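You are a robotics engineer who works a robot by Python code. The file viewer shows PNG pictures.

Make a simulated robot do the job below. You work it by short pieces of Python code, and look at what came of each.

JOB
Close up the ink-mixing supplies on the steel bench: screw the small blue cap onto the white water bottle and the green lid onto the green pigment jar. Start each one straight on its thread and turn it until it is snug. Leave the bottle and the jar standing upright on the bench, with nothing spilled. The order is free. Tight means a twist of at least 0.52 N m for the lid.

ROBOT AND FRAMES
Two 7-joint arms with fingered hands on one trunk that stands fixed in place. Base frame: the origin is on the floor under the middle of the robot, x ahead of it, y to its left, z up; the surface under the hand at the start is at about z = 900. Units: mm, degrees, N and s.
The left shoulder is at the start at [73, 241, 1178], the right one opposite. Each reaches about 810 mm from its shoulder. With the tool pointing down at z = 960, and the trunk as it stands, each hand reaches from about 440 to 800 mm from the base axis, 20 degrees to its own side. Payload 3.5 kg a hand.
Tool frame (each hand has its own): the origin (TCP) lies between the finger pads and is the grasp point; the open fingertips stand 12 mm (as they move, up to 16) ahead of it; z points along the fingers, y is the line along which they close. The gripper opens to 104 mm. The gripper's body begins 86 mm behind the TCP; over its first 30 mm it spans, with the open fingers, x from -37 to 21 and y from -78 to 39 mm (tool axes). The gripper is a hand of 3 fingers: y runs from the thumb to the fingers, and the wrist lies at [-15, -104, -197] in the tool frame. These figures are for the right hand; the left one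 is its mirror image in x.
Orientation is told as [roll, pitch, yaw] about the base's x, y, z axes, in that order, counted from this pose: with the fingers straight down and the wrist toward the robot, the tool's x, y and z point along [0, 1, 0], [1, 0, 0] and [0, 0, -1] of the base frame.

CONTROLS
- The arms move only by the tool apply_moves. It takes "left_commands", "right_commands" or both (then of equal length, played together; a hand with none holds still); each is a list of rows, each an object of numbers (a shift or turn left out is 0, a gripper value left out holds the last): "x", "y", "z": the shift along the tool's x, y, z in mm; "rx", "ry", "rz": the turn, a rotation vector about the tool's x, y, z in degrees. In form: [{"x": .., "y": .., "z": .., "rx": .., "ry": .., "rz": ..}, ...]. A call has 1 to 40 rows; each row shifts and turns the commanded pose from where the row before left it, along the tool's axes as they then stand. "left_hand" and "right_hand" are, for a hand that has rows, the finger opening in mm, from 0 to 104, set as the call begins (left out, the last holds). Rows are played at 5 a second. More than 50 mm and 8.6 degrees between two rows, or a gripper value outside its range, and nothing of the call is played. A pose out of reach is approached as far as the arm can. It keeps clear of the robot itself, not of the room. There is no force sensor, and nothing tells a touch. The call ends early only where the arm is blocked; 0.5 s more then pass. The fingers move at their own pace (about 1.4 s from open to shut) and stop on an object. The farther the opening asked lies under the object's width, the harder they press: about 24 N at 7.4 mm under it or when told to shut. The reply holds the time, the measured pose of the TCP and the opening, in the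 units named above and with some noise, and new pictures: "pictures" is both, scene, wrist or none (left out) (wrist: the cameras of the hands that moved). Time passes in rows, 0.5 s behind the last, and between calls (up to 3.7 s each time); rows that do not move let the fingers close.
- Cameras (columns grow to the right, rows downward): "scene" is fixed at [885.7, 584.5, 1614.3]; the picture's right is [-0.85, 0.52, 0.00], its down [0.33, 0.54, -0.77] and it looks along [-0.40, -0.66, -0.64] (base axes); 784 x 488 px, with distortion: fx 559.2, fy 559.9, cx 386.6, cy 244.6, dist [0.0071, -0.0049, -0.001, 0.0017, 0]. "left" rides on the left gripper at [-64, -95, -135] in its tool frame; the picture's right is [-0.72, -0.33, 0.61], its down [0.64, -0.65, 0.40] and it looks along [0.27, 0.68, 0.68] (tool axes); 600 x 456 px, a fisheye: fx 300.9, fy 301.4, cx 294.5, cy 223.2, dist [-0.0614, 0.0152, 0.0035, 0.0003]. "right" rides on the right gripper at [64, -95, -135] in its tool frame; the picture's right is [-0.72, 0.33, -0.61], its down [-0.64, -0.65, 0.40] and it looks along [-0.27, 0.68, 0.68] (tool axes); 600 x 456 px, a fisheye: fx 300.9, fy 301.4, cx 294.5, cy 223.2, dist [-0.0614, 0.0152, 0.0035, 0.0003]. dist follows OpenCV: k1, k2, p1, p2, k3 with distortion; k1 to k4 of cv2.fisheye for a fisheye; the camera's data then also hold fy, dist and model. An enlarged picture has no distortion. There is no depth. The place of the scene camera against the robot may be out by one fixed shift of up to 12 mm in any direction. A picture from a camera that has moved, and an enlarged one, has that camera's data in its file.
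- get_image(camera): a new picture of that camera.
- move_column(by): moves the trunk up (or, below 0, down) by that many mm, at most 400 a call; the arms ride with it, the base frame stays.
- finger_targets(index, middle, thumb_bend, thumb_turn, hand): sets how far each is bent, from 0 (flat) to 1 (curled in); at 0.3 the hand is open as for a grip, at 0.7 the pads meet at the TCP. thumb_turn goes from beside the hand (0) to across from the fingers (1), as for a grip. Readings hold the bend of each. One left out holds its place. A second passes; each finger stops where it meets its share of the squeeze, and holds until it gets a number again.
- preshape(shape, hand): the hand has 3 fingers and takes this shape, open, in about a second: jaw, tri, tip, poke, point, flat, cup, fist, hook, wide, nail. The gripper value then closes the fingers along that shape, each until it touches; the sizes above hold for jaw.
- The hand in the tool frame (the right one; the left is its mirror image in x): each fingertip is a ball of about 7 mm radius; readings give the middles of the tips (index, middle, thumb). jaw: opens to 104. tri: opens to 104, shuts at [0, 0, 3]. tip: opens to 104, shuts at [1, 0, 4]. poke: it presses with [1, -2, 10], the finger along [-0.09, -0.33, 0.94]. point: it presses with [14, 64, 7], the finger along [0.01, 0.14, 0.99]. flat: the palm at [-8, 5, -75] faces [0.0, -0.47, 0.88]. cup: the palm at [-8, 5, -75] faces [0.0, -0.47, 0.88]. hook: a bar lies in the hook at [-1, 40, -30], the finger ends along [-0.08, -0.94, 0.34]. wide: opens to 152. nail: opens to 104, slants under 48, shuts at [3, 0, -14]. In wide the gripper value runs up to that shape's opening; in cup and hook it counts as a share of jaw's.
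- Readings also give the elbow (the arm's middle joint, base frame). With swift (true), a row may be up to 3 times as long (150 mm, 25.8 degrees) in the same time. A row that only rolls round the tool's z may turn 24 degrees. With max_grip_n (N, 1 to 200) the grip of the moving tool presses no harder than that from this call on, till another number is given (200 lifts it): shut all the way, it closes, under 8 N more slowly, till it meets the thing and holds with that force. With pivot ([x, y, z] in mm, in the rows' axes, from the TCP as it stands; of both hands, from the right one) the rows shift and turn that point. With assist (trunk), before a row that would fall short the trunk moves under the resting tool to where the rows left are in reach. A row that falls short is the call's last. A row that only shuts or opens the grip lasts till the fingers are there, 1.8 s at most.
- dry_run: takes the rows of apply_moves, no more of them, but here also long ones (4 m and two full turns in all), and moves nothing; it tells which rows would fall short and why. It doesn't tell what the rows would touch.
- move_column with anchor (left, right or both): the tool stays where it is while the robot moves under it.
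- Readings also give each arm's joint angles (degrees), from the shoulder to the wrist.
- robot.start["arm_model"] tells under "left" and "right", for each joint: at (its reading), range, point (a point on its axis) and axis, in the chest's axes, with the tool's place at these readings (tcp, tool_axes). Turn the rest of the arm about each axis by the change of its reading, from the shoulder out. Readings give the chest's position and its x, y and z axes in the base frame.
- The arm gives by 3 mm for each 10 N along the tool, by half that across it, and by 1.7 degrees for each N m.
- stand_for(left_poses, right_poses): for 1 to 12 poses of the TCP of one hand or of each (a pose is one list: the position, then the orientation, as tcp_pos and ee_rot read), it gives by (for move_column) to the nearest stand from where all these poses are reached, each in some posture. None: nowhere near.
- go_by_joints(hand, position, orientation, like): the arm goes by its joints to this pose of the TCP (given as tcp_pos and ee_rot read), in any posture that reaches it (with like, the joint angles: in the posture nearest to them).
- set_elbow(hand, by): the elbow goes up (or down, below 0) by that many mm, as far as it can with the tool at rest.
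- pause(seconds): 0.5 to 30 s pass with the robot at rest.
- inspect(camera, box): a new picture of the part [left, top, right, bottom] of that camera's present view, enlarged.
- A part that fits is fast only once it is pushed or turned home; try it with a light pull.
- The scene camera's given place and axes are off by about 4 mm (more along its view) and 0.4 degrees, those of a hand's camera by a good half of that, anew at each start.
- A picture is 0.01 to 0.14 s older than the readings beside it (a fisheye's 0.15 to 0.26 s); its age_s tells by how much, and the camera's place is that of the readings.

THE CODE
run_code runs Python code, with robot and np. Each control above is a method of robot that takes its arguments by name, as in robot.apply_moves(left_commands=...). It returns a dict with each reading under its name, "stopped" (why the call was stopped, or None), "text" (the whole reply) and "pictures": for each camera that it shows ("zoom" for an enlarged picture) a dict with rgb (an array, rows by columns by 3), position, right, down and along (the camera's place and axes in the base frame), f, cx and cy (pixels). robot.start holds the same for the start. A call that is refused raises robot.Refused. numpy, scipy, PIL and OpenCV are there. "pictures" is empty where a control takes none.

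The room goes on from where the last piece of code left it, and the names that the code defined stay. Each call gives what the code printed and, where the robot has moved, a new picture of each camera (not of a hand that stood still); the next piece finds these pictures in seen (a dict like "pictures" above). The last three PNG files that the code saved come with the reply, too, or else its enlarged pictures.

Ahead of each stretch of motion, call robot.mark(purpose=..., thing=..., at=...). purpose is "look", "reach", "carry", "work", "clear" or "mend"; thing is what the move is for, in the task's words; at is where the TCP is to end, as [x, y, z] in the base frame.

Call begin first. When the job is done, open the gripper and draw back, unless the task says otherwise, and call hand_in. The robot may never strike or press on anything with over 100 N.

Request:
begin()

```text
The code runs in /workdir/runs/start0.
t: 0.0
left_tcp_pos: [515.4, 278.4, 1354.8]
left_ee_rot: [0.1, 0.0, -0.1]
left_opening: 103.5
left_shape: jaw
left_bend: [0.3, 0.3, 0.3, 0.97]
left_fingertips: [[-5.6, 58.9, 3.3], [11.1, 59.6, 4.1], [0.2, -58.8, 1.6]]
left_joint angles: [128.5, 35.5, -56.6, 70.6, 73.6, -115.2, 29.7]
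left_elbow: [290.9, 395.4, 1322.4]
right_tcp_pos: [558.1, -101.4, 1289.2]
right_ee_rot: [0.0, 0.0, -0.1]
right_opening: 103.5
right_shape: jaw
right_bend: [0.3, 0.3, 0.3, 0.97]
right_fingertips: [[5.9, 57.8, 2.6], [-10.7, 58.4, 4.5], [0.0, -59.4, 2.2]]
right_joint angles: [115.0, 11.8, -48.8, 71.6, 56.2, -115.2, 44.5]
right_elbow: [354.1, -282.0, 1280.5]
trunk travel left (down, up): [-275.0, 479.0]
chest position: [52.9, -0.1, 1180.7]
chest axes: [[0.989, -0.0002, -0.1482], [0.0002, 1.0, 0.0], [0.1482, 0.0, 0.989]]
at 0 s; pictures: scene, right, left
```

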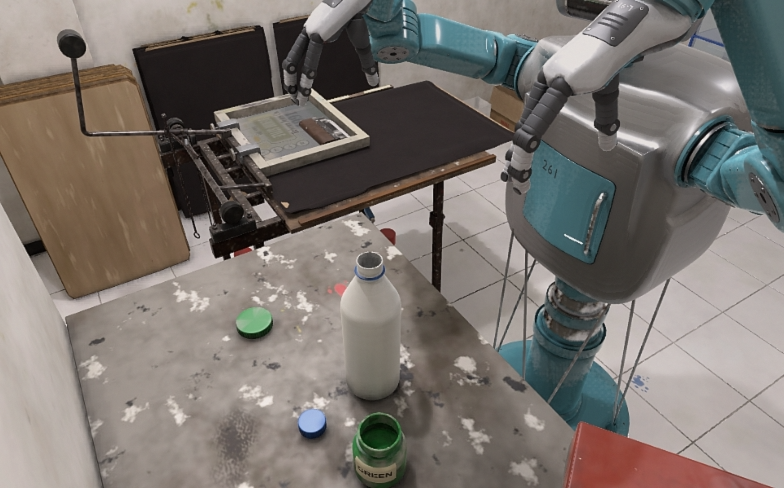

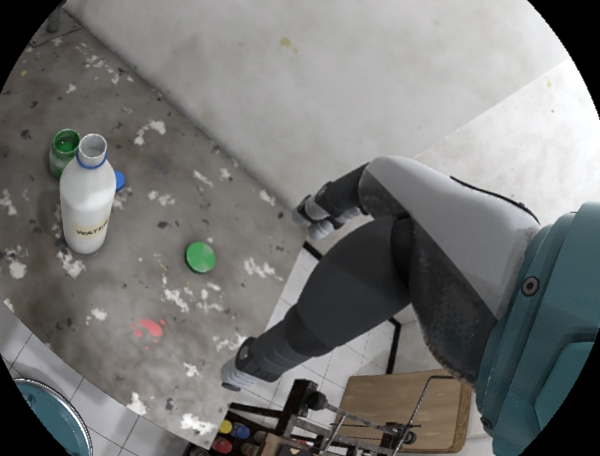

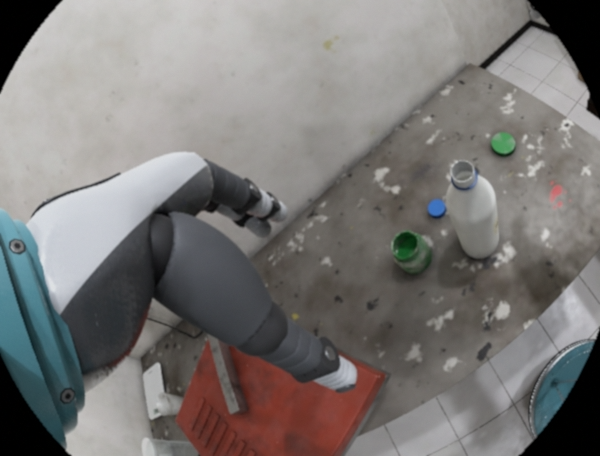

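```python
import json
print(robot.start.keys())
print(json.dumps(robot.start["arm_model"], default=lambda o: o.tolist()))
for k,v in robot.start["pictures"].items():
    print(k, {a:b for a,b in v.items() if a!='rgb'})
z1=robot.inspect(camera="scene", box=[290,240,450,410])
z2=robot.inspect(camera="scene", box=[280,390,430,488])
z3=robot.inspect(camera="scene", box=[215,290,295,355])
print({a:b for a,b in z1['pictures']['zoom'].items() if a!='rgb'}, z1['pictures']['zoom']['rgb'].shape)
print(z1['text'])
```

```text
dict_keys(['stopped', 'text', 't', 'left_tcp_pos', 'left_ee_rot', 'left_opening', 'left_shape', 'left_bend', 'left_fingertips', 'left_joint angles', 'left_elbow', 'right_tcp_pos', 'right_ee_rot', 'right_opening', 'right_shape', 'right_bend', 'right_fingertips', 'right_joint angles', 'right_elbow', 'trunk travel left (down, up)', 'chest position', 'chest axes', 'pictures', 'arm_model'])
{"left": {"at": [128.47, 35.51, -56.64, 70.6, 73.59, -115.17, 29.7], "range": [[-66.0, 170.0], [-23.0, 147.0], [-147.0, 147.0], [2.0, 144.0], [-164.0, 164.0], [-115.0, 115.0], [-172.0, 172.0]], "point": [[20.0, 173.5, 0.0], [20.0, 240.5, 0.0], [77.7, 293.1, 45.8], [213.3, 396.2, 173.8], [252.2, 378.5, 257.0], [299.1, 293.6, 419.6], [338.3, 293.6, 381.1]], "axis": [[0.0, -1.0, 0.0], [-0.6221, 0.0, 0.783], [-0.6373, -0.5809, -0.5064], [0.7697, -0.4476, -0.4553], [-0.2473, 0.4484, -0.8589], [-0.3472, -0.8686, -0.3535], [-0.7135, 0.0001, 0.7006]], "slides": [false, false, false, false, false, false, false], "tcp": [431.6, 278.5, 240.0], "tool_axes": [[0.0001, 1.0, 0.0], [0.989, -0.0001, 0.1482], [0.1482, 0.0, -0.989]]}, "right": {"at": [114.98, 11.83, -48.81, 71.59, 56.23, -115.16, 44.46], "range": [[-66.0, 170.0], [-23.0, 147.0], [-147.0, 147.0], [2.0, 144.0], [-164.0, 164.0], [-115.0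, 115.0], [-172.0, 172.0]], "point": [[20.0, -173.5, 0.0], [20.0, -240.5, 0.0], [100.3, -259.1, 37.4], [283.6, -281.2, 143.7], [322.3, -237.0, 216.5], [350.6, -116.9, 360.2], [389.8, -116.9, 321.6]], "axis": [[0.0, -1.0, 0.0], [0.4223, 0.0, -0.9065], [0.8872, -0.2051, 0.4133], [-0.4402, -0.6445, 0.6252], [0.1491, 0.6341, 0.7587], [0.4914, -0.7133, 0.4997], [0.7132, 0.0004, -0.7009]], "slides": [false, false, false, false, false, false, false], "tcp": [483.0, -101.8, 180.5], "tool_axes": [[-0.0007, 1.0, -0.0001], [0.989, 0.0007, 0.1478], [0.1478, 0.0, -0.989]]}}
scene {'position': array([ 885.7,  584.5, 1614.3]), 'right': array([-0.8536,  0.521 ,  0.    ]), 'down': array([ 0.3311,  0.5425, -0.7721]), 'along': array([-0.4023, -0.659 , -0.6355]), 'f': 559.2, 'cx': 386.6, 'cy': 244.6, 'fy': 559.9, 'dist': array([ 0.0071, -0.0049, -0.001 ,  0.0017,  0.    ]), 'model': 'radial', 'age_s': 0.039}
right {'position': array([ 463.5,  -37.5, 1422. ]), 'right': array([ 0.3253, -0.7199,  0.6131]), 'down': array([-0.655 , -0.6392, -0.403 ]), 'along': array([ 0.6821, -0.2705, -0.6795]), 'f': 300.9, 'cx': 294.5, 'cy': 223.2, 'fy': 301.4, 'dist': array([-0.0614,  0.0152,  0.0035,  0.0003]), 'model': 'fisheye', 'age_s': 0.236}
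left {'position': array([ 422.8,  213.6, 1490.1]), 'right': array([-0.3253, -0.7196, -0.6134]), 'down': array([-0.6528,  0.6402, -0.4049]), 'along': array([ 0.684 ,  0.2687, -0.6781]), 'f': 300.9, 'cx': 294.5, 'cy': 223.2, 'fy': 301.4, 'dist': array([-0.0614,  0.0152,  0.0035,  0.0003]), 'model': 'fisheye', 'age_s': 0.187}
{'position': array([ 885.7,  584.5, 1614.3]), 'right': array([-0.8536,  0.521 ,  0.    ]), 'down': array([ 0.3311,  0.5425, -0.7721]), 'along': array([-0.4023, -0.659 , -0.6355]), 'f': 1606.7, 'cx': 439.9, 'cy': 13.2, 'age_s': 0.039} (488, 784, 3)
2.87 times; it has an f, cx and cy of its own
at 0 s; pictures: 002_zoom.png, 003_zoom.png, 004_zoom.png
```

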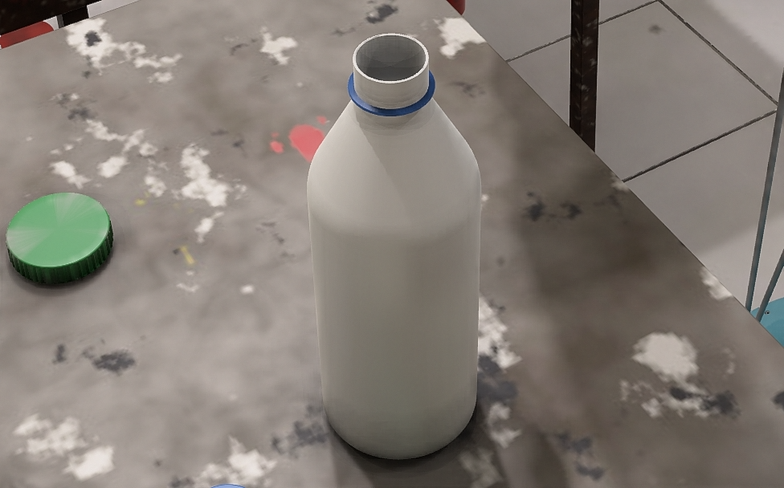

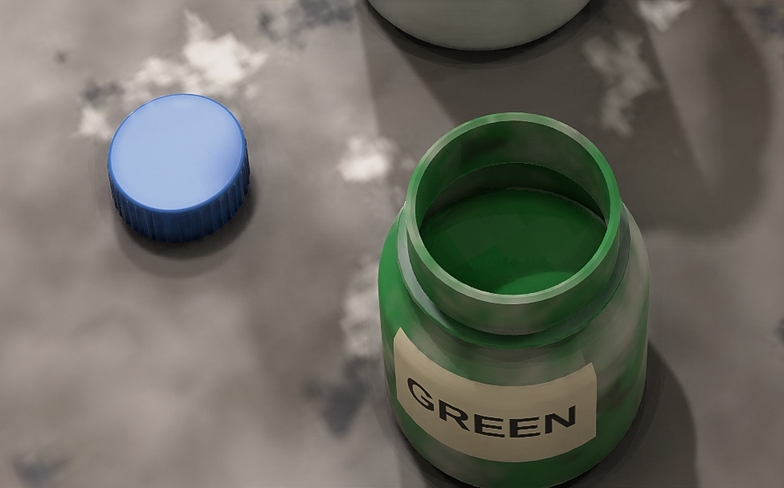

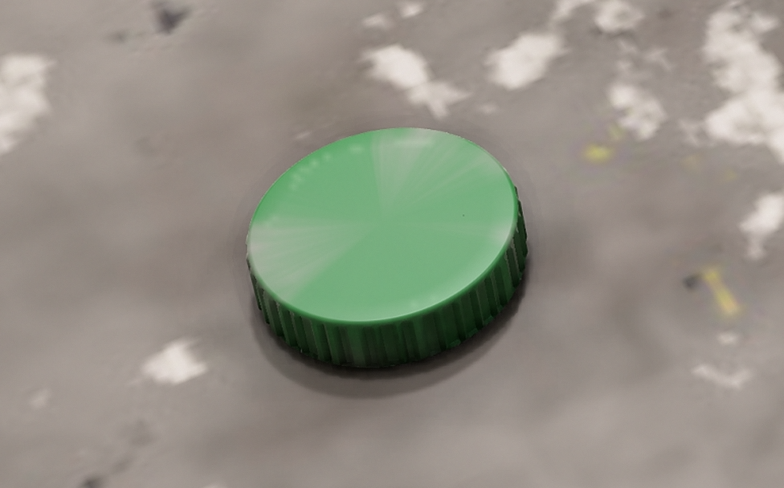

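```python
zr=robot.inspect(camera="right", box=[30,115,150,265])
zr2=robot.inspect(camera="right", box=[160,225,240,290])
zl=robot.inspect(camera="left", box=[375,150,525,285])
```

```text
at 0 s; pictures: 005_zoom.png, 006_zoom.png, 007_zoom.png
```

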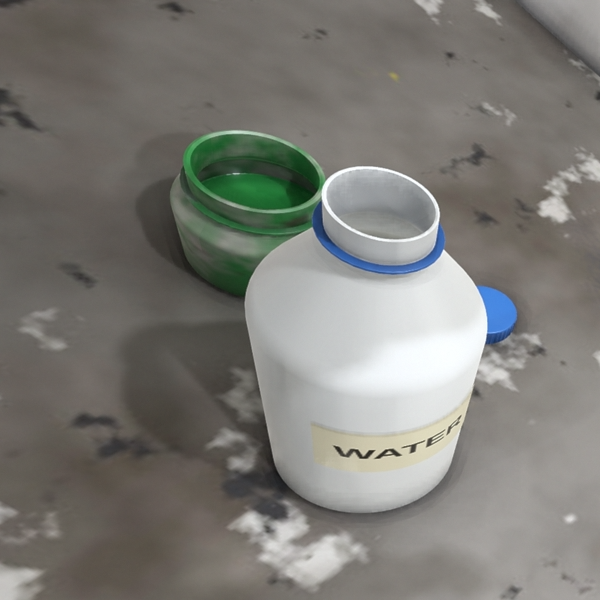

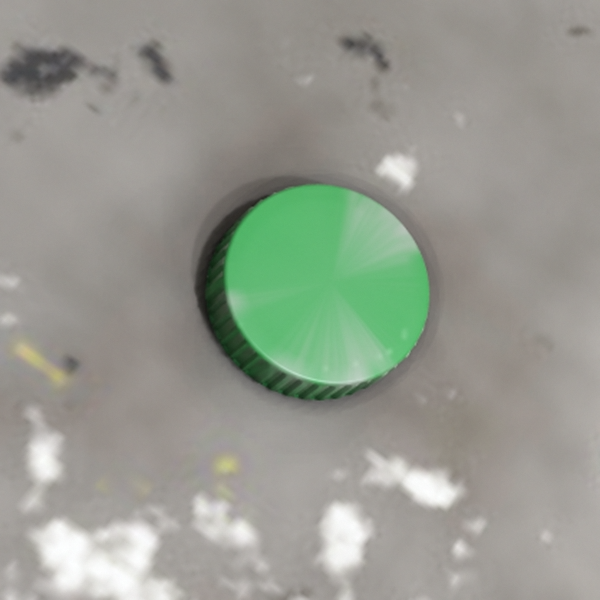

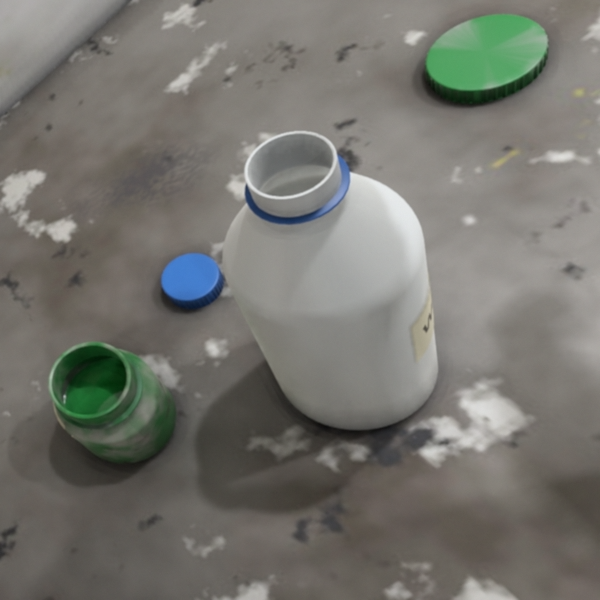

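```python
zl2=robot.inspect(camera="left", box=[465,115,545,175])
z4=robot.inspect(camera="scene", box=[330,240,410,310])
import os
print(os.listdir('.'))
for z in (zr,zr2,zl,zl2,z4,z2,z3): print({a:b for a,b in z['pictures']['zoom'].items() if a!='rgb'}, z['pictures']['zoom']['rgb'].shape)
```

```text
['now.json', '.link', '.new', '.mark', '.shown', 'printed.txt', 'pics']
{'position': array([ 463.5,  -37.5, 1422. ]), 'right': array([ 0.3253, -0.7199,  0.6131]), 'down': array([-0.655 , -0.6392, -0.403 ]), 'along': array([ 0.6821, -0.2705, -0.6795]), 'f': 680.2, 'cx': 962.0, 'cy': 425.7, 'age_s': 0.236} (600, 600, 3)
{'position': array([ 463.5,  -37.5, 1422. ]), 'right': array([ 0.3253, -0.7199,  0.6131]), 'down': array([-0.655 , -0.6392, -0.403 ]), 'along': array([ 0.6821, -0.2705, -0.6795]), 'f': 1913.4, 'cx': 950.7, 'cy': 58.4, 'age_s': 0.236} (600, 600, 3)
{'position': array([ 422.8,  213.6, 1490.1]), 'right': array([-0.3253, -0.7196, -0.6134]), 'down': array([-0.6528,  0.6402, -0.4049]), 'along': array([ 0.684 ,  0.2687, -0.6781]), 'f': 777.9, 'cx': -214.3, 'cy': 320.9, 'age_s': 0.187} (600, 600, 3)
{'position': array([ 422.8,  213.6, 1490.1]), 'right': array([-0.3253, -0.7196, -0.6134]), 'down': array([-0.6528,  0.6402, -0.4049]), 'along': array([ 0.684 ,  0.2687, -0.6781]), 'f': 984.3, 'cx': -649.4, 'cy': 660.8, 'age_s': 0.187} (600, 600, 3)
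{'position': array([ 885.7,  584.5, 1614.3]), 'right': array([-0.8536,  0.521 ,  0.    ]), 'down': array([ 0.3311,  0.5425, -0.7721]), 'along': array([-0.4023, -0.659 , -0.6355]), 'f': 3903.9, 'cx': 507.9, 'cy': 32.3, 'age_s': 0.039} (488, 784, 3)
{'position': array([ 885.7,  584.5, 1614.3]), 'right': array([-0.8536,  0.521 ,  0.    ]), 'down': array([ 0.3311,  0.5425, -0.7721]), 'along': array([-0.4023, -0.659 , -0.6355]), 'f': 2784.7, 'cx': 550.1, 'cy': -723.2, 'age_s': 0.039} (488, 784, 3)
{'position': array([ 885.7,  584.5, 1614.3]), 'right': array([-0.8536,  0.521 ,  0.    ]), 'down': array([ 0.3311,  0.5425, -0.7721]), 'along': array([-0.4023, -0.659 , -0.6355]), 'f': 4201.5, 'cx': 1381.8, 'cy': -341.3, 'age_s': 0.039} (488, 784, 3)
at 0 s; pictures: 008_zoom.png, 009_zoom.png
```

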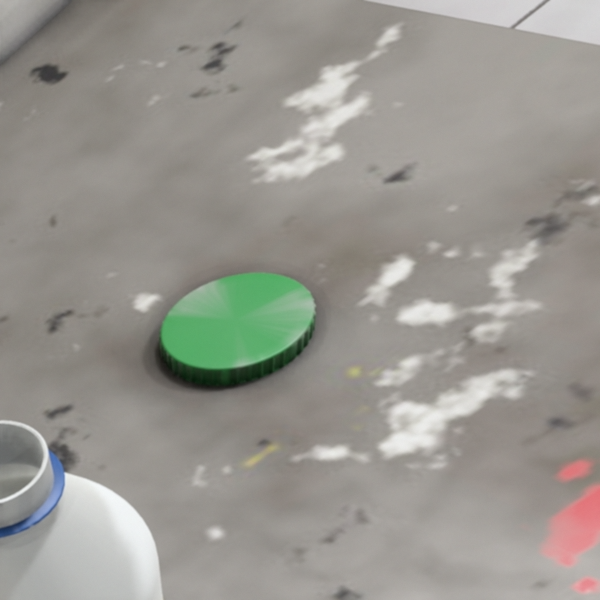

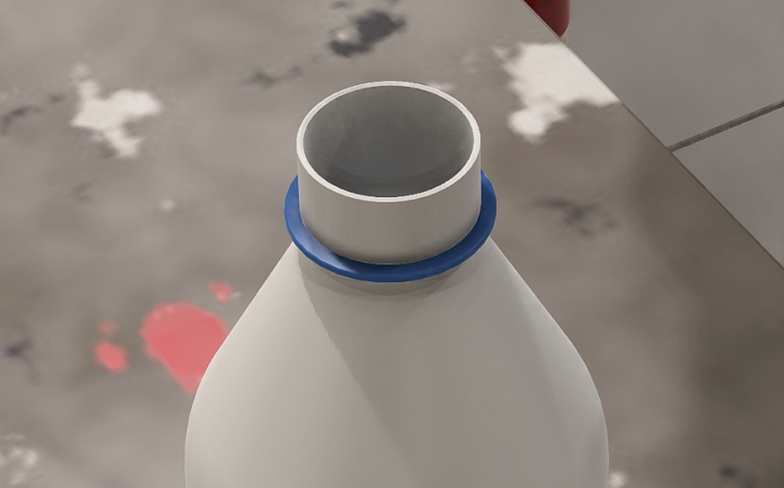

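```python
import numpy as np, cv2
from scipy.spatial.transform import Rotation as Rot
from scipy.optimize import least_squares
from PIL import Image, ImageDraw
def Z(z): return z['pictures']['zoom'] if 'pictures' in z else z
def ray(c,u,v):
    c=Z(c)
    x=(u-c['cx'])/c['f']; y=(v-c['cy'])/c.get('fy',c['f'])
    if c.get('model')=='fisheye':
        p=cv2.fisheye.undistortPoints(np.array([[[x,y]]],float),np.eye(3),np.array(c['dist'],float))[0,0]; x,y=p
    elif c.get('model')=='radial':
        p=cv2.undistortPoints(np.array([[[x,y]]],float),np.eye(3),np.array(c['dist'],float))[0,0]; x,y=p
    d=x*c['right']+y*c['down']+c['along']
    return np.array(c['position'],float), d/np.linalg.norm(d)
def proj(c,P):
    c=Z(c); P=np.atleast_2d(P)-c['position']
    X=np.stack([P@c['right'],P@c['down'],P@c['along']],1)
    if c.get('model')=='fisheye':
        r=np.hypot(X[:,0],X[:,1]); th=np.arctan2(r,X[:,2]); k=c['dist']
        td=th*(1+k[0]*th**2+k[1]*th**4+k[2]*th**6+k[3]*th**8)
        xy=X[:,:2]/r[:,None]*td[:,None]
    elif c.get('model')=='radial':
        xy=cv2.projectPoints(X,np.zeros(3),np.zeros(3),np.eye(3),np.array(c['dist'],float))[0][:,0]
    else: xy=X[:,:2]/X[:,2:]
    return np.stack([xy[:,0]*c['f']+c['cx'],xy[:,1]*c.get('fy',c['f'])+c['cy']],1)
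def tri(obs):
    A=np.zeros((3,3));b=np.zeros(3);R=[]
    for c,u,v in obs:
        o,d=ray(c,u,v);M=np.eye(3)-np.outer(d,d);A+=M;b+=M@o;R.append((o,M))
    p=np.linalg.solve(A,b)
    return p,[np.round(M@(p-o),1) for o,M in R]
def onz(c,u,v,z):
    o,d=ray(c,u,v);return o+d*(z-o[2])/d[2]
np.set_printoptions(precision=2,suppress=True,linewidth=150)
print('bottle',tri([(z4,389,141),(zr,380.5,204),(zl,292,165)]), tri([(zr,380.5,204),(zl,292,165)]))
print('jar',tri([(z2,513,207),(zr,254,172),(zl,91,381)]),tri([(zr,254,172),(zl,91,381)]))
print('cap',tri([(z2,178,151),(zl,190,276)]))
print('lid',tri([(z3,384,225),(zr2,327,284),(zl2,238,321)]),tri([(zr2,327,284),(zl2,238,321)]))
# table features
print('white spot',tri([(z3,174,362),(zr2,397,170),(zl2,146,302)]),tri([(zr2,397,170),(zl2,146,302)]))
print('yellow',tri([(z3,597,153),(zr2,226,465),(zl2,354,372)]),tri([(zr2,226,465),(zl2,354,372)]))
print('white2',tri([(z1,247,289),(zr,570,519),(zl,469,220)]),tri([(zr,570,519),(zl,469,220)]))
```

```text
bottle (array([ 624.78,  105.89, 1145.41]), [array([ 2.8, -4.6,  3.1]), array([1.5, 0.2, 0.9]), array([-4.3,  4.4, -4. ])]) (array([ 623.15,  102.83, 1152.11]), [array([3.1, 0.1, 1.9]), array([-3.1, -0.1, -1.9])])
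jar (array([688.89, 235.8 , 979.32]), [array([ 2.8, -3.6,  1.1]), array([1.9, 0.5, 1.3]), array([-4.6,  3.1, -2.3])]) (array([687.77, 232.39, 984.72]), [array([3.2, 0.2, 1.7]), array([-3.2, -0.2, -1.7])])
cap (array([742.37, 135.58, 918.93]), [array([ 3.2, -5.1,  2.6]), array([-3.2,  5.1, -2.6])])
lid (array([740.77, -97.87, 912.25]), [array([ 3. , -4.9,  4. ]), array([2.3, 0.9, 1.1]), array([-5.3,  3.9, -5.2])]) (array([736.98, -97.27, 923.9 ]), [array([4.2, 0.3, 2.2]), array([-4.2, -0.3, -2.2])])
white spot (array([793.42, -95.2 , 899.01]), [array([ 3.2, -4.6,  3.9]), array([2.5, 1.5, 1.4]), array([-5.7,  3. , -5.2])]) (array([791.65, -95.88, 906.25]), [array([4.4, 0.2, 2.7]), array([-4.4, -0.2, -2.7])])
yellow (array([ 686.82, -106.55,  898.15]), [array([ 3.2, -4.8,  3.7]), array([2.5, 1.3, 0.9]), array([-5.7,  3.5, -4.5])]) (array([ 684.56, -106.12,  908.78]), [array([4.3, 0.4, 1.8]), array([-4.3, -0.4, -1.8])])
white2 (array([661.38,  -8.87, 897.43]), [array([ 3.3, -4.6,  2.7]), array([2.4, 1.2, 1. ]), array([-5.7,  3.4, -3.7])]) (array([660.19, -10.12, 906.08]), [array([4.2, 0.4, 1.6]), array([-4.2, -0.4, -1.6])])
at 0 s; pictures: none, as the robot has not moved
```

```python
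S0=robot.start['pictures']
sc=S0['scene']
for n,(u,v) in dict(corner_far_right_wall=(66,317),corner_right_near=(361,212),edge_near=(560,420),edge_near2=(470,322),wall_edge=(100,480)).items():
    print(n,onz(sc,u,v,900))
print('redbox corner',tri([(sc,581,423),(S0['left'],385,375)]))
def Rm(rpy):
    R0=np.array([[0,1,0],[1,0,0],[0,0,-1.]]).T
    return Rot.from_euler('xyz',rpy,degrees=True).as_matrix()@R0
def rpy(R):
    R0=np.array([[0,1,0],[1,0,0],[0,0,-1.]]).T
    return Rot.from_matrix(R@R0.T).as_euler('xyz',degrees=True)
for hand,p in (('right',[688,234,985]),('left',[688,234,985]),('right',[624,104,1150]),('left',[624,104,1150]),('left',[742,136,912]),('right',[742,136,912]),('right',[740,-98,912]),('left',[740,-98,912])):
    out=[]
    for yaw in range(-150,181,30):
        try:
            r=robot.stand_for(**{hand+'_poses':[p+[0,0,yaw]]})
            out.append((yaw,r.get('by')))
        except robot.Refused as e: out.append((yaw,str(e)))
    print(hand,p,out)
print(r)
```

```text
corner_far_right_wall [1012.61 -277.49  900.  ]
corner_right_near [ 423.06 -279.65  900.  ]
edge_near [427.49 317.31 900.  ]
edge_near2 [420.17  97.15 900.  ]
wall_edge [1016.14   65.39  900.  ]
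redbox corner (array([ 496.24,  377.79, 1029.48]), [array([ 3.4, -4.1, -0.9]), array([-3.4,  4.1,  0.9])])
right [688, 234, 985] [(-150, None), (-120, None), (-90, None), (-60, None), (-30, None), (0, None), (30, None), (60, None), (90, None), (120, None), (150, None), (180, None)]
left [688, 234, 985] [(-150, None), (-120, None), (-90, None), (-60, -200.0), (-30, -200.0), (0, -200.0), (30, -200.0), (60, -200.0), (90, None), (120, None), (150, None), (180, None)]
right [624, 104, 1150] [(-150, None), (-120, None), (-90, None), (-60, None), (-30, None), (0, None), (30, None), (60, None), (90, None), (120, None), (150, None), (180, None)]
left [624, 104, 1150] [(-150, None), (-120, None), (-90, None), (-60, 0.0), (-30, 0.0), (0, 0.0), (30, 0.0), (60, None), (90, None), (120, None), (150, None), (180, None)]
left [742, 136, 912] [(-150, None), (-120, None), (-90, None), (-60, None), (-30, -200.0), (0, -200.0), (30, -200.0), (60, None), (90, None), (120, None), (150, None), (180, None)]
right [742, 136, 912] [(-150, None), (-120, None), (-90, None), (-60, None), (-30, None), (0, None), (30, None), (60, None), (90, None), (120, None), (150, None), (180, None)]
right [740, -98, 912] [(-150, None), (-120, None), (-90, None), (-60, None), (-30, -200.0), (0, -200.0), (30, -200.0), (60, None), (90, None), (120, None), (150, None), (180, None)]
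left [740, -98, 912] [(-150, None), (-120, None), (-90, None), (-60, None), (-30, None), (0, None), (30, None), (60, None), (90, None), (120, None), (150, None), (180, None)]
{'stopped': None, 'text': 'by: None', 'by': None, 'pictures': {}}
at 0 s; pictures: scene
```

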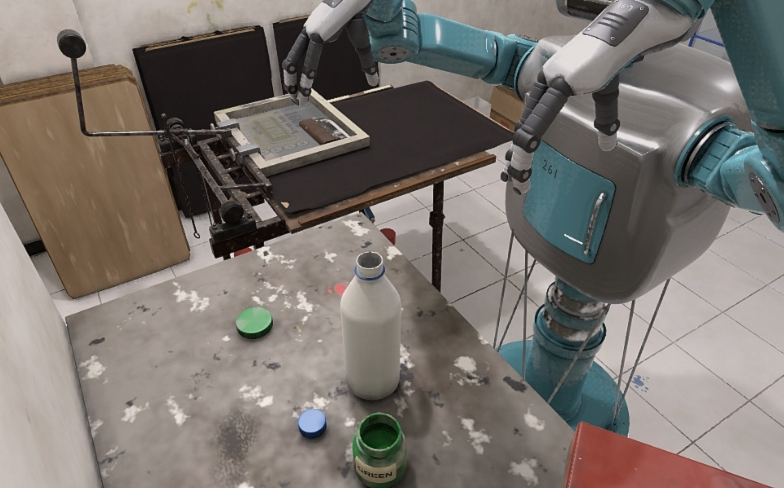

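```python
AM=robot.start['arm_model']
def fk_chest(hand,q,allp=False):
    m=AM[hand]; R=np.eye(3); t=np.zeros(3); pts=[]; axs=[]
    for i in range(7):
        a=np.array(m['axis'][i],float); a/=np.linalg.norm(a); p=np.array(m['point'][i],float)
        pts.append(R@p+t); axs.append(R@a)
        th=np.radians(q[i]-m['at'][i])
        K=np.array([[0,-a[2],a[1]],[a[2],0,-a[0]],[-a[1],a[0],0]])
        Ri=np.eye(3)+np.sin(th)*K+(1-np.cos(th))*K@K
        t=R@(p-Ri@p)+t; R=R@Ri
    P=R@np.array(m['tcp'])+t; Rt=R@np.array(m['tool_axes']).T
    return (P,Rt,np.array(pts),np.array(axs)) if allp else (P,Rt)
def chest(r): return np.array(r['chest position'],float),np.array(r['chest axes'],float).T
C0=chest(robot.start)
def fk(hand,q,C,allp=False):
    P,R,pts,axs=fk_chest(hand,q,True)
    return (C[1]@P+C[0],C[1]@R,pts@C[1].T+C[0],axs@C[1].T) if allp else (C[1]@P+C[0],C[1]@R)
for h in ('left','right'):
    P,R,pts,axs=fk(h,robot.start[h+'_joint angles'],C0,True); print(P,rpy(R)); print(pts)
    # max reach
    m=AM[h]; best=0
    for e in np.arange(2,144,2):
        q=np.array(m['at']); q[3]=e; _,_,pts,_=fk_chest(h,q,True); d=np.linalg.norm(pts[5]-pts[1])
        if e in (2,10,20,30,40,60,90,120,142): print(e,round(d),end='; ')
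    print()
# probe the farthest reach for tool-down poses at different heights
for z in (912,985,1050,1150,1250):
    out=[]
    for x in range(660,900,15):
        r=robot.stand_for(left_poses=[[x,225,z,0,0,0]]); out.append((x,r['by']))
    print(z,out)
```

```text
[ 515.12  278.22 1354.43] [-0.02 -0.02 -0.04]
[[  72.71  173.4  1177.74]
 [  72.73  240.4  1177.74]
 [ 136.58  292.97 1214.52]
 [ 289.62  396.02 1321.12]
 [ 340.34  378.32 1397.69]
 [ 410.63  293.44 1551.65]
 [ 443.71  293.41 1507.78]]
2 581; 10 583; 20 581; 30 575; 40 565; 60 531; 90 451; 120 340; 142 244; 
[ 557.16 -101.86 1287.82] [-0.01  0.   -0.  ]
[[  72.65 -173.6  1177.74]
 [  72.63 -240.6  1177.74]
 [ 157.59 -259.17 1202.86]
 [ 354.6  -281.2  1280.9 ]
 [ 403.61 -236.98 1347.18]
 [ 452.77 -116.84 1485.13]
 [ 485.84 -116.87 1441.15]]
2 581; 10 583; 20 581; 30 575; 40 565; 60 531; 90 451; 120 340; 142 244; 
912 [(660, -100.0), (675, -100.0), (690, -200.0), (705, -200.0), (720, -200.0), (735, -200.0), (750, -200.0), (765, -200.0), (780, -200.0), (795, None), (810, None), (825, None), (840, None), (855, None), (870, None), (885, None)]
985 [(660, -100.0), (675, -200.0), (690, -200.0), (705, -200.0), (720, -200.0), (735, -200.0), (750, -200.0), (765, -200.0), (780, None), (795, None), (810, None), (825, None), (840, None), (855, None), (870, None), (885, None)]
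1050 [(660, -100.0), (675, -100.0), (690, -100.0), (705, -100.0), (720, -100.0), (735, -100.0), (750, None), (765, None), (780, None), (795, None), (810, None), (825, None), (840, None), (855, None), (870, None), (885, None)]
1150 [(660, 0.0), (675, 0.0), (690, 0.0), (705, None), (720, None), (735, None), (750, None), (765, None), (780, None), (795, None), (810, None), (825, None), (840, None), (855, None), (870, None), (885, None)]
1250 [(660, 200.0), (675, 200.0), (690, None), (705, None), (720, None), (735, None), (750, None), (765, None), (780, None), (795, None), (810, None), (825, None), (840, None), (855, None), (870, None), (885, None)]
at 0 s; pictures: scene
```

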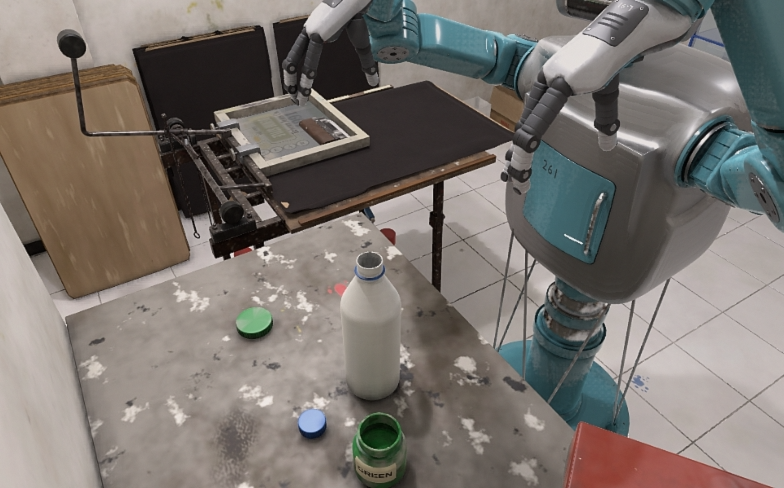

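```python
def rows_between(P0,R0,P1,R1,n=None,step=40,ang=7.5):
    rv=Rot.from_matrix(R0.T@R1).as_rotvec()
    if n is None: n=max(1,int(np.ceil(max(np.linalg.norm(P1-P0)/step,np.degrees(np.linalg.norm(rv))/ang))))
    return [(P0+(P1-P0)*k/n, R0@Rot.from_rotvec(rv*k/n).as_matrix()) for k in range(1,n+1)]
def to_rows(P0,R0,poses):
    rows=[]
    for P,R in poses:
        d=R0.T@(P-P0); rv=np.degrees(Rot.from_matrix(R0.T@R).as_rotvec())
        rows.append(dict(x=float(d[0]),y=float(d[1]),z=float(d[2]),rx=float(rv[0]),ry=float(rv[1]),rz=float(rv[2])))
        P0,R0=P,R
    return rows
def pose(r,h): return np.array(r[h+'_tcp_pos'],float),Rm(r[h+'_ee_rot'])
PL,RL=pose(robot.start,'left'); PR,RR=pose(robot.start,'right')
ps=rows_between(PL,RL,np.array([742,136,912.]),Rm([0,0,-25]))
r=robot.dry_run(left_commands=to_rows(PL,RL,ps)); print(r)
ps=rows_between(PR,RR,np.array([740,-98,912.]),Rm([0,0,10]))
r=robot.dry_run(right_commands=to_rows(PR,RR,ps)); print(r)
ps=rows_between(PL,RL,np.array([624,104,1150.]),Rm([0,0,60]))
ps+=[(ps[-1][0],Rm([0,0,60-10*k])) for k in range(1,22)]
r=robot.dry_run(left_commands=to_rows(PL,RL,ps)); print(len(ps),r)
```

```text
{'stopped': None, 'text': 'left hand would fall short: row 13 (row 13: the arm is stretched; short by 5.0 mm and 0.0 degrees; the last pose is in reach with the trunk moved by -150.0 mm; with assist the robot looks for a place from which the rows are in reach)\nleft fingertips at the last pose, as now bent (base frame): [[792.0, 106.0, 909.0], [801.0, 121.0, 908.0], [689.0, 160.0, 910.0]]', 'left hand would fall short': 'row 13 (row 13: the arm is stretched; short by 5.0 mm and 0.0 degrees; the last pose is in reach with the trunk moved by -150.0 mm; with assist the robot looks for a place from which the rows are in reach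)', 'left fingertips at the last pose, as now bent (base frame)': [[792.0, 106.0, 909.0], [801.0, 121.0, 908.0], [689.0, 160.0, 910.0]], 'pictures': {}}
{'stopped': None, 'text': 'every row is in reach\nright fingertips at the last pose, as now bent (base frame): [[795.0, -82.0, 908.0], [799.0, -98.0, 907.0], [681.0, -108.0, 909.0]]', 'every row is in reach': '', 'right fingertips at the last pose, as now bent (base frame)': [[795.0, -82.0, 908.0], [799.0, -98.0, 907.0], [681.0, -108.0, 909.0]], 'pictures': {}}
30 {'stopped': None, 'text': 'left hand would fall short: row 24, 25, 26, 27, 28, 29, 30 (row 24: the arm is stretched; short by 1.0 mm and 4.0 degrees; no clear posture reaches the last pose from here; with assist the robot looks for a place from which the rows are in reach)\nleft fingertips at the last pose, as now bent (base frame): [[571.0, 80.0, 1147.0], [579.0, 65.0, 1146.0], [676.0, 133.0, 1148.0]]', 'left hand would fall short': 'row 24, 25, 26, 27, 28, 29, 30 (row 24: the arm is stretched; short by 1.0 mm and 4.0 degrees; no clear posture reaches the last pose from here; with assist the robot looks for a place from which the rows are in reach)', 'left fingertips at the last pose, as now bent (base frame)': [[571.0, 80.0, 1147.0], [579.0, 65.0, 1146.0], [676.0, 133.0, 1148.0]], 'pictures': {}}
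at 0 s; pictures: scene
```

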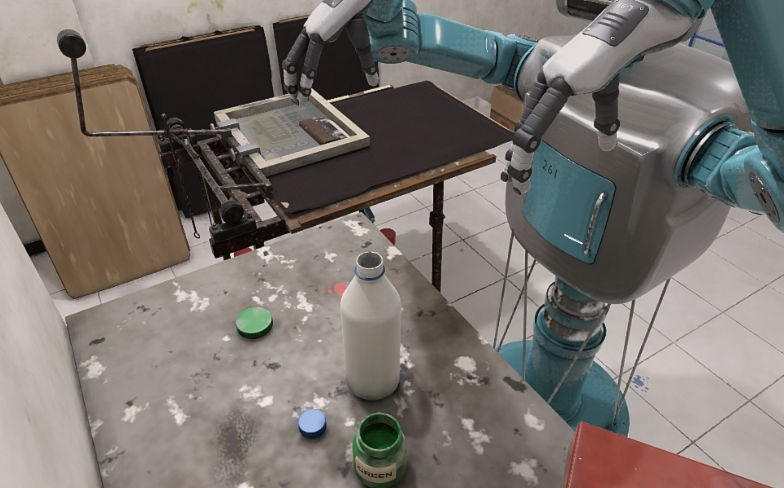

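```python
zh1=robot.inspect(camera="scene", box=[470,0,784,210])
zh2=robot.inspect(camera="scene", box=[260,0,440,115])
def draw(c,pts,name,lines=(),col=(255,0,0),scale=1):
    c=Z(c); im=Image.fromarray(c['rgb']).convert('RGB'); 
    if scale!=1: im=im.resize((im.width*scale,im.height*scale),Image.BICUBIC)
    d=ImageDraw.Draw(im)
    if len(pts):
      for u,v in (proj(c,np.array(pts))+.5)*scale-.5:
        d.line([u-4,v,u+4,v],fill=col); d.line([u,v-4,u,v+4],fill=col)
    for L in lines:
        uv=(proj(c,np.array(L))+.5)*scale-.5; d.line([tuple(x) for x in uv],fill=(255,255,0))
    im.save(name)
def tips(r,h):
    P,R=pose(r,h); return np.array(r[h+'_fingertips'])@R.T+P
draw(zh1,list(tips(robot.start,'left'))+[S0['left']['position'],[410.6,293.4,1551.6]],'a.png')
draw(zh2,list(tips(robot.start,'right'))+[S0['right']['position']],'b.png')
```

```text
at 0 s; pictures: a.png, b.png
```

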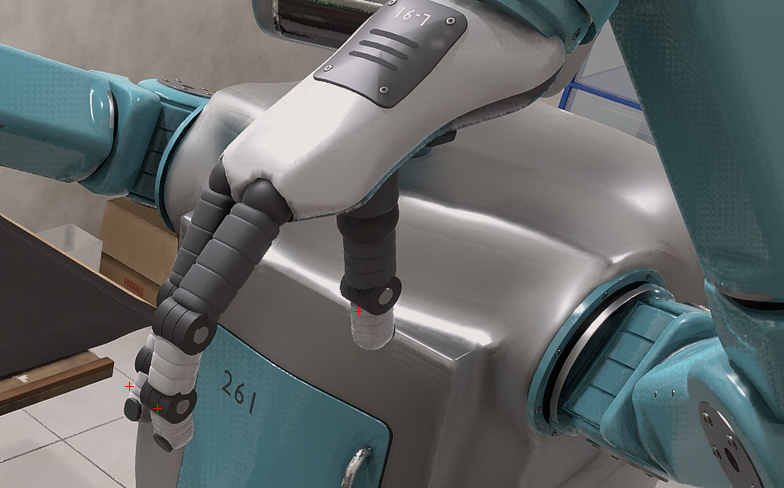

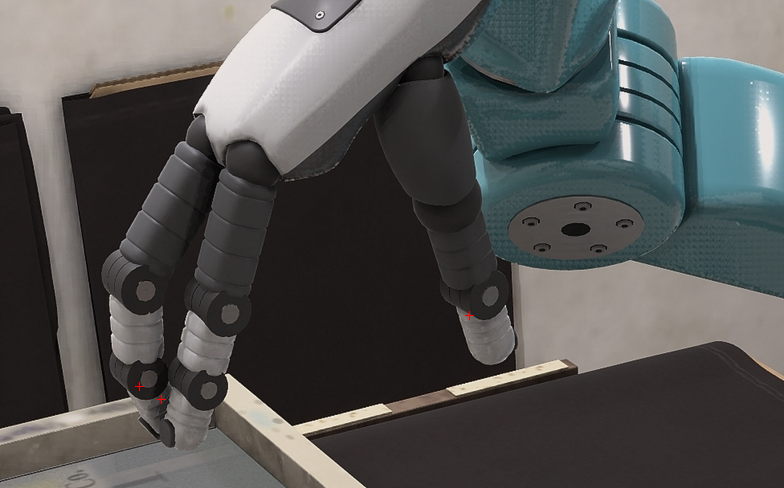

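```python
zt1=robot.inspect(camera="scene", box=[495,115,635,205])
zt2=robot.inspect(camera="scene", box=[275,45,395,120])
draw(zt1,list(tips(robot.start,'left')),'a.png')
draw(zt2,list(tips(robot.start,'right')),'b.png')
zt3=robot.inspect(camera="right", box=[180,170,400,400])
draw(zt3,list(tips(robot.start,'right')),'c.png')
```

```text
at 0 s; pictures: a.png, b.png, c.png
```

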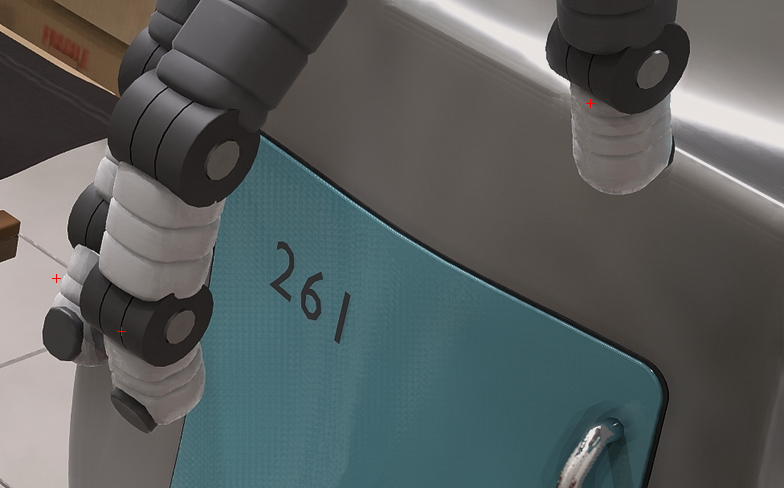

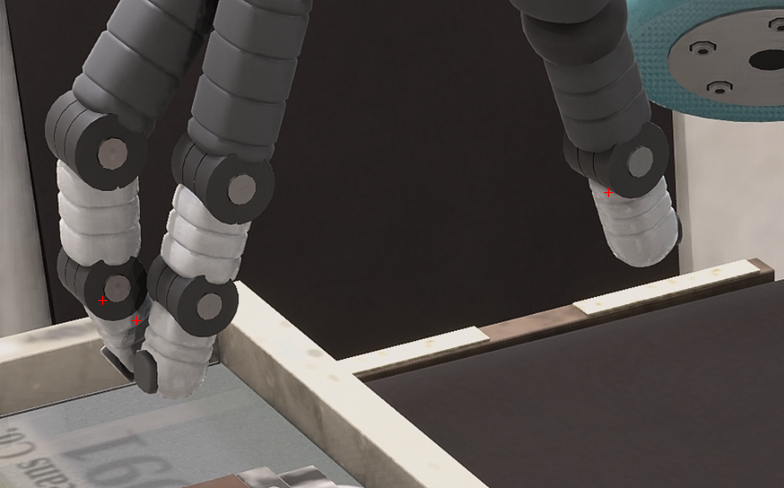

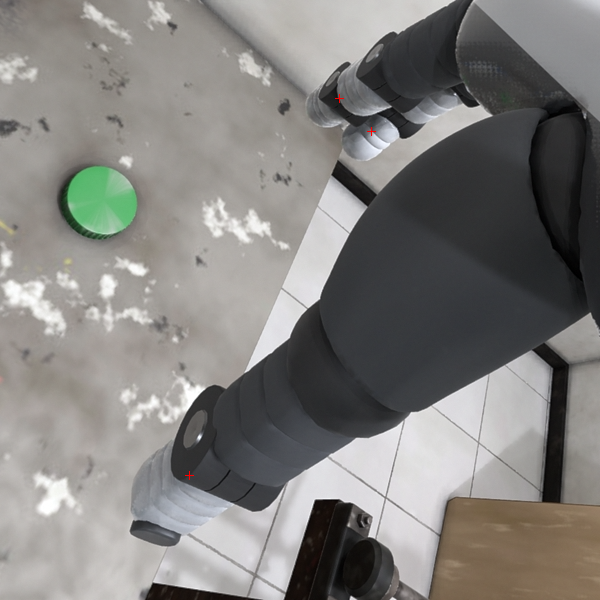

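```python
def rect(c,x0,x1,y0,y1,z,res=0.5):
    c=Z(c); xs=np.arange(x1,x0,-res); ys=np.arange(y1,y0,-res)
    X,Y=np.meshgrid(xs,ys,indexing='ij'); P=np.stack([X.ravel(),Y.ravel(),np.full(X.size,z)],1)
    uv=proj(c,P).reshape(X.shape+(2,)).astype(np.float32)
    return cv2.remap(c['rgb'],uv[...,0],uv[...,1],cv2.INTER_CUBIC),xs,ys
A=robot.inspect(camera="scene", box=[60,215,560,488])
B=robot.inspect(camera="right", box=[10,100,290,380])
Cc=robot.inspect(camera="left", box=[350,100,590,380])
ims=[rect(c,430,1000,-270,350,900,1.0)[0] for c in (A,B,Cc)]
Image.fromarray(np.hstack(ims)).save('a.png')
```

```text
at 0 s; pictures: a.png
```

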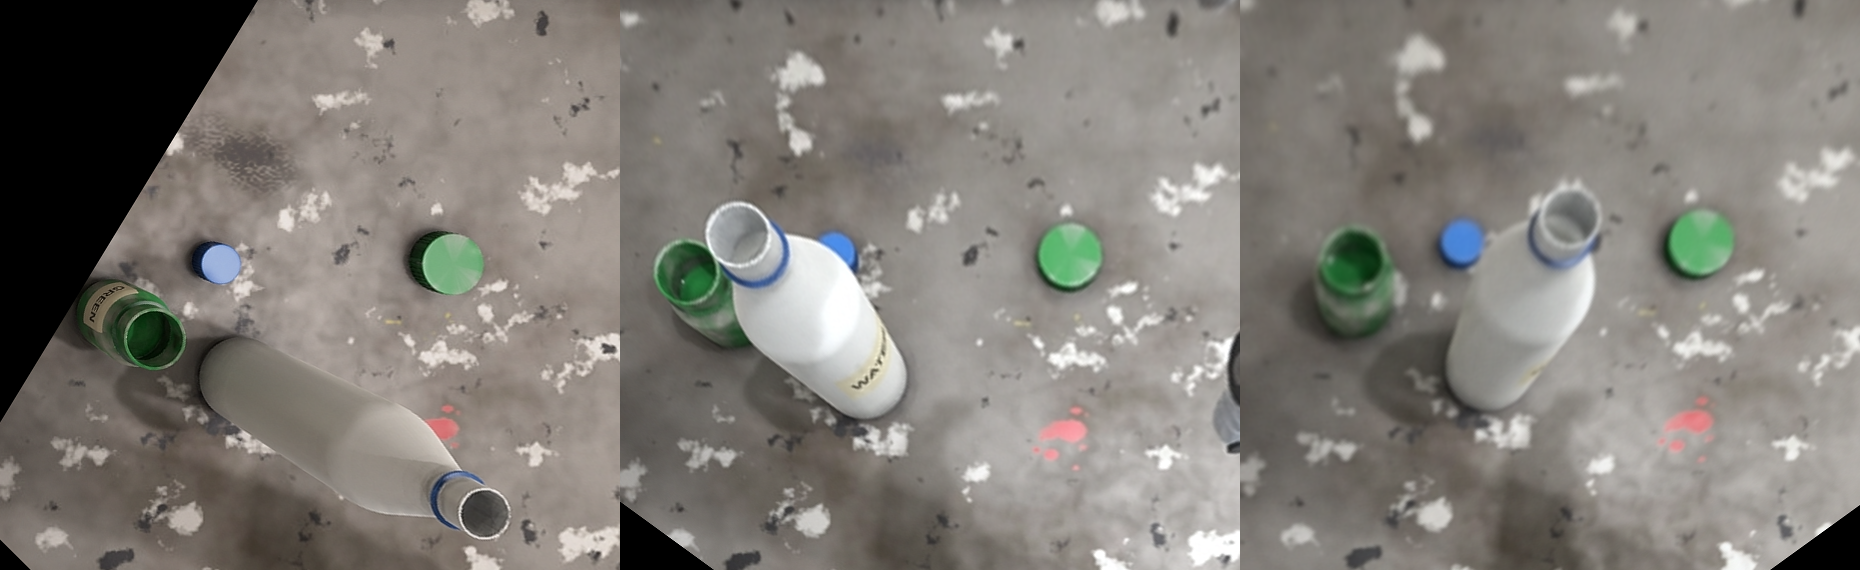

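```python
g=[cv2.cvtColor(i,cv2.COLOR_RGB2GRAY).astype(np.float32) for i in ims]
g=[cv2.GaussianBlur(x,(0,0),s) for x,s in zip(g,(1.3,1.0,0.3))]
seeds=[(372,45),(340,102),(487,14),(541,22),(560,185),(308,210),(343,253),(436,209),(447,355),(492,305),(533,453),(580,370),(85,455),(183,518),(52,538),(117,555),(585,543),(578,107),(385,150),(407,184),(395,321)]
def px2w(u,v): return np.array([1000-v,350-u,900.])
obs=[]
for (u,v) in seeds:
    h=22
    u0,u1,v0,v1=max(u-h,0),min(u+h,620),max(v-h,0),min(v+h,570)
    T=g[0][v0:v1,u0:u1]; o=[(0,)+tuple(proj(A,px2w(u,v))[0])]
    s=''
    for k,c in ((1,B),(2,Cc)):
        m=30; a0,a1,b0,b1=max(u0-m,0),min(u1+m,620),max(v0-m,0),min(v1+m,570)
        r=cv2.matchTemplate(g[k][b0:b1,a0:a1],T,cv2.TM_CCOEFF_NORMED); j,i=np.unravel_index(r.argmax(),r.shape)
        if r.max()>0.8 and 0<i<r.shape[1]-1 and 0<j<r.shape[0]-1:
            di=0.5*(r[j,i-1]-r[j,i+1])/(r[j,i-1]-2*r[j,i]+r[j,i+1]); dj=0.5*(r[j-1,i]-r[j+1,i])/(r[j-1,i]-2*r[j,i]+r[j+1,i])
            du,dv=a0+i+di-u0,b0+j+dj-v0
            o.append((k,)+tuple(proj(c,px2w(u+du,v+dv))[0])); s+=f' {k}:({du:.1f},{dv:.1f},{r.max():.2f})'
    print((u,v),s)
    if len(o)>1: obs.append((px2w(u,v),o))
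def adj(c,p):
    c=dict(Z(c)); M=np.stack([c['right'],c['down'],c['along']],1)
    c['position']=c['position']+M@p[:3]; M2=M@Rot.from_rotvec(np.radians(p[3:6])).as_matrix()
    c['right'],c['down'],c['along']=M2.T; return c
cams=[A,B,Cc]
free=[[(0,z4,389,141),(1,zr,380.5,204),(2,zl,292,165)],[(0,z2,513,207),(1,zr,254,172),(2,zl,91,381)],[(0,z2,178,151),(2,zl,190,276)],[(0,z3,384,225),(1,zr2,327,284),(2,zl2,238,321)]]
free0=[[624,104,1147],[688,234,980],[742,136,917],[740,-98,913]]
TL=tips(robot.start,'left');TR=tips(robot.start,'right')
tipobs=[(0,zt1,TL[2],620,155),(0,zt1,TL[1],160,388),(0,zt1,TL[0],84,332),(0,zt2,TR[2],641,237),(0,zt2,TR[0],178,368),(1,zt3,TR[2],168,503),(1,zt3,TR[1],365,141),(1,zt3,TR[0],326,106)]
def res(x):
    p=x[:18].reshape(3,6); zt=x[18]; dz=x[19]; F=x[20:32].reshape(4,3); XY=x[32:].reshape(-1,2); r=[]
    cs=[adj(c,p[k]) for k,c in enumerate(cams)]
    for (P,o),xy in zip(obs,XY):
        for k,u,v in o:
            r+=list((proj(cs[k],[xy[0],xy[1],zt])[0]-[u,v])/0.5)
    for o,P in zip(free,F):
        for k,c,u,v in o: r+=list((proj(adj(c,p[k]),P)[0]-[u,v])/(Z(c)['f']/1200))
    for k,c,P,u,v in tipobs:
        d=np.linalg.norm(P-Z(c)['position'])
        r+=list((proj(adj(c,p[k]),P+[0,0,-dz])[0]-[u,v])*d/Z(c)['f']/1.5)
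    r+=list(p[0,:3]/7)+list(p[0,3:]/0.3)
    for k in (1,2): r+=list(p[k,:3]/2)+list(p[k,3:]/0.25)
    r+=[(zt-900)/5,dz/3]
    return np.array(r)
x0=np.r_[np.zeros(18),900,0,np.ravel(free0),np.ravel([P[:2] for P,o in obs])]
sol=least_squares(res,x0,loss='soft_l1'); x=sol.x
CAL=x[:18].reshape(3,6).copy(); print(CAL); print('table',x[18],'dz',x[19]); print(x[20:32].reshape(4,3)); print('rms',np.sqrt(np.mean(sol.fun**2)))
cov=np.linalg.inv(sol.jac.T@sol.jac); print(np.sqrt(np.diag(cov))[:32])
print(sol.fun[-36:])
```

```text
(372, 45)  1:(9.7,0.1,0.98) 2:(13.3,-18.0,0.95)
(340, 102)  1:(9.2,0.4,0.99) 2:(12.2,-15.9,0.97)
(487, 14) 
(541, 22)  1:(10.3,0.8,0.98)
(560, 185)  1:(10.5,1.5,0.98) 2:(17.9,-13.4,0.97)
(308, 210)  1:(8.5,0.9,0.96)
(343, 253)  1:(8.8,1.1,0.97)
(436, 209) 
(447, 355)  1:(9.1,2.1,0.99) 2:(14.5,-8.4,0.99)
(492, 305)  1:(9.5,2.0,0.98) 2:(15.7,-10.0,0.97)
(533, 453)  1:(9.5,3.0,0.99) 2:(16.5,-6.2,0.99)
(580, 370) 
(85, 455)  1:(6.7,1.6,0.99) 2:(6.4,-5.1,0.99)
(183, 518)  1:(7.1,2.2,1.00) 2:(9.2,-4.0,0.99)
(52, 538)  2:(6.0,-3.1,1.00)
(117, 555)  2:(7.6,-3.1,0.99)
(585, 543)  1:(9.8,3.8,0.98)
(578, 107)  1:(10.4,1.2,0.96) 2:(18.1,-15.9,0.95)
(385, 150)  1:(9.4,0.2,0.91) 2:(13.4,-14.9,0.88)
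(407, 184)  1:(9.3,0.8,0.90) 2:(14.1,-13.6,0.89)
(395, 321)  1:(9.1,1.7,0.97) 2:(13.9,-9.4,0.97)
[[-6.5  -8.53 -4.84 -0.04 -0.02 -0.03]
 [ 3.96 -2.33  0.85  0.22  0.01 -0.09]
 [ 0.92  0.83  4.15 -0.18  0.28  0.14]]
table 903.0567446565595 dz 0.2183749566567611
[[ 625.79  103.63 1149.6 ]
 [ 689.34  232.95  983.54]
 [ 742.84  131.06  917.97]
 [ 742.4   -99.6   915.57]]
rms 0.4746168862340928
[2.18 2.11 3.1  0.12 0.15 0.11 1.37 1.26 1.37 0.19 0.14 0.17 1.5  1.29 1.95 0.14 0.18 0.14 2.83 1.87 1.08 1.03 1.98 1.5  1.48 2.61 1.61 1.53 2.94
 1.53 1.86 2.95]
[-0.33  0.09 -0.49 -0.15  0.8   0.17 -0.15 -0.39 -0.68 -0.49 -0.02 -1.71 -1.33  0.14  0.15  0.48 -0.93 -1.22 -0.69 -0.14 -0.07 -0.11  1.98 -1.16
  0.42  0.86  0.05 -0.35  0.46  0.41  2.08 -0.7   1.11  0.55  0.61  0.07]
at 0 s; pictures: none, as the robot has not moved
```

```python
def circ(c,r,z=None,n=72,ax=None):
    c=np.array(c,float); a=np.linspace(0,2*np.pi,n)
    if z is not None: c=np.r_[c[:2],z]
    e1,e2=np.array([1.,0,0]),np.array([0,1.,0])
    if ax is not None:
        ax=np.array(ax,float)/np.linalg.norm(ax); e1=np.cross([0,1,0],ax); e1/=np.linalg.norm(e1); e2=np.cross(ax,e1)
    return c+r*(np.outer(np.cos(a),e1)+np.outer(np.sin(a),e2))
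BOT,JAR,CAP,LID=x[20:32].reshape(4,3).copy(); ZT=x[18]
SC=lambda z: adj(z,CAL[0]); RC=lambda z: adj(z,CAL[1]); LC=lambda z: adj(z,CAL[2])
def dia(c,P,p1,p2):
    return np.linalg.norm(onz(c,*p1,P[2])-onz(c,*p2,P[2]))
print('neck',dia(SC(z4),BOT,(297,141),(481,141)),'jar neck',dia(SC(z2),JAR,(406,207),(621,207)),'cap',dia(SC(z2),CAP,(108,155),(247,147)),'lid',dia(SC(z3),LID,(249,240),(518,210)))
draw(SC(z2),[],'a.png',[circ(JAR,26.5),circ(JAR,26.5,JAR[2]-13),circ(JAR,34,JAR[2]-30),circ(JAR,34,ZT+3),circ(CAP,19),circ(CAP,19,ZT)])
draw(SC(z1),[],'b.png',[circ(BOT,16.5),circ(BOT,19,BOT[2]-15),circ(BOT,41,BOT[2]-75),circ(BOT,41,ZT+5),circ(LID,29.5),circ(LID,29.5,ZT)])
draw(SC(z3),[],'c.png',[circ(LID,29.5),circ(LID,29.5,ZT)])
```

```text
neck 34.001718150381215 jar neck 55.320835105969024 cap 39.93715784574746 lid 60.29943142704021
at 0 s; pictures: a.png, b.png, c.png
```

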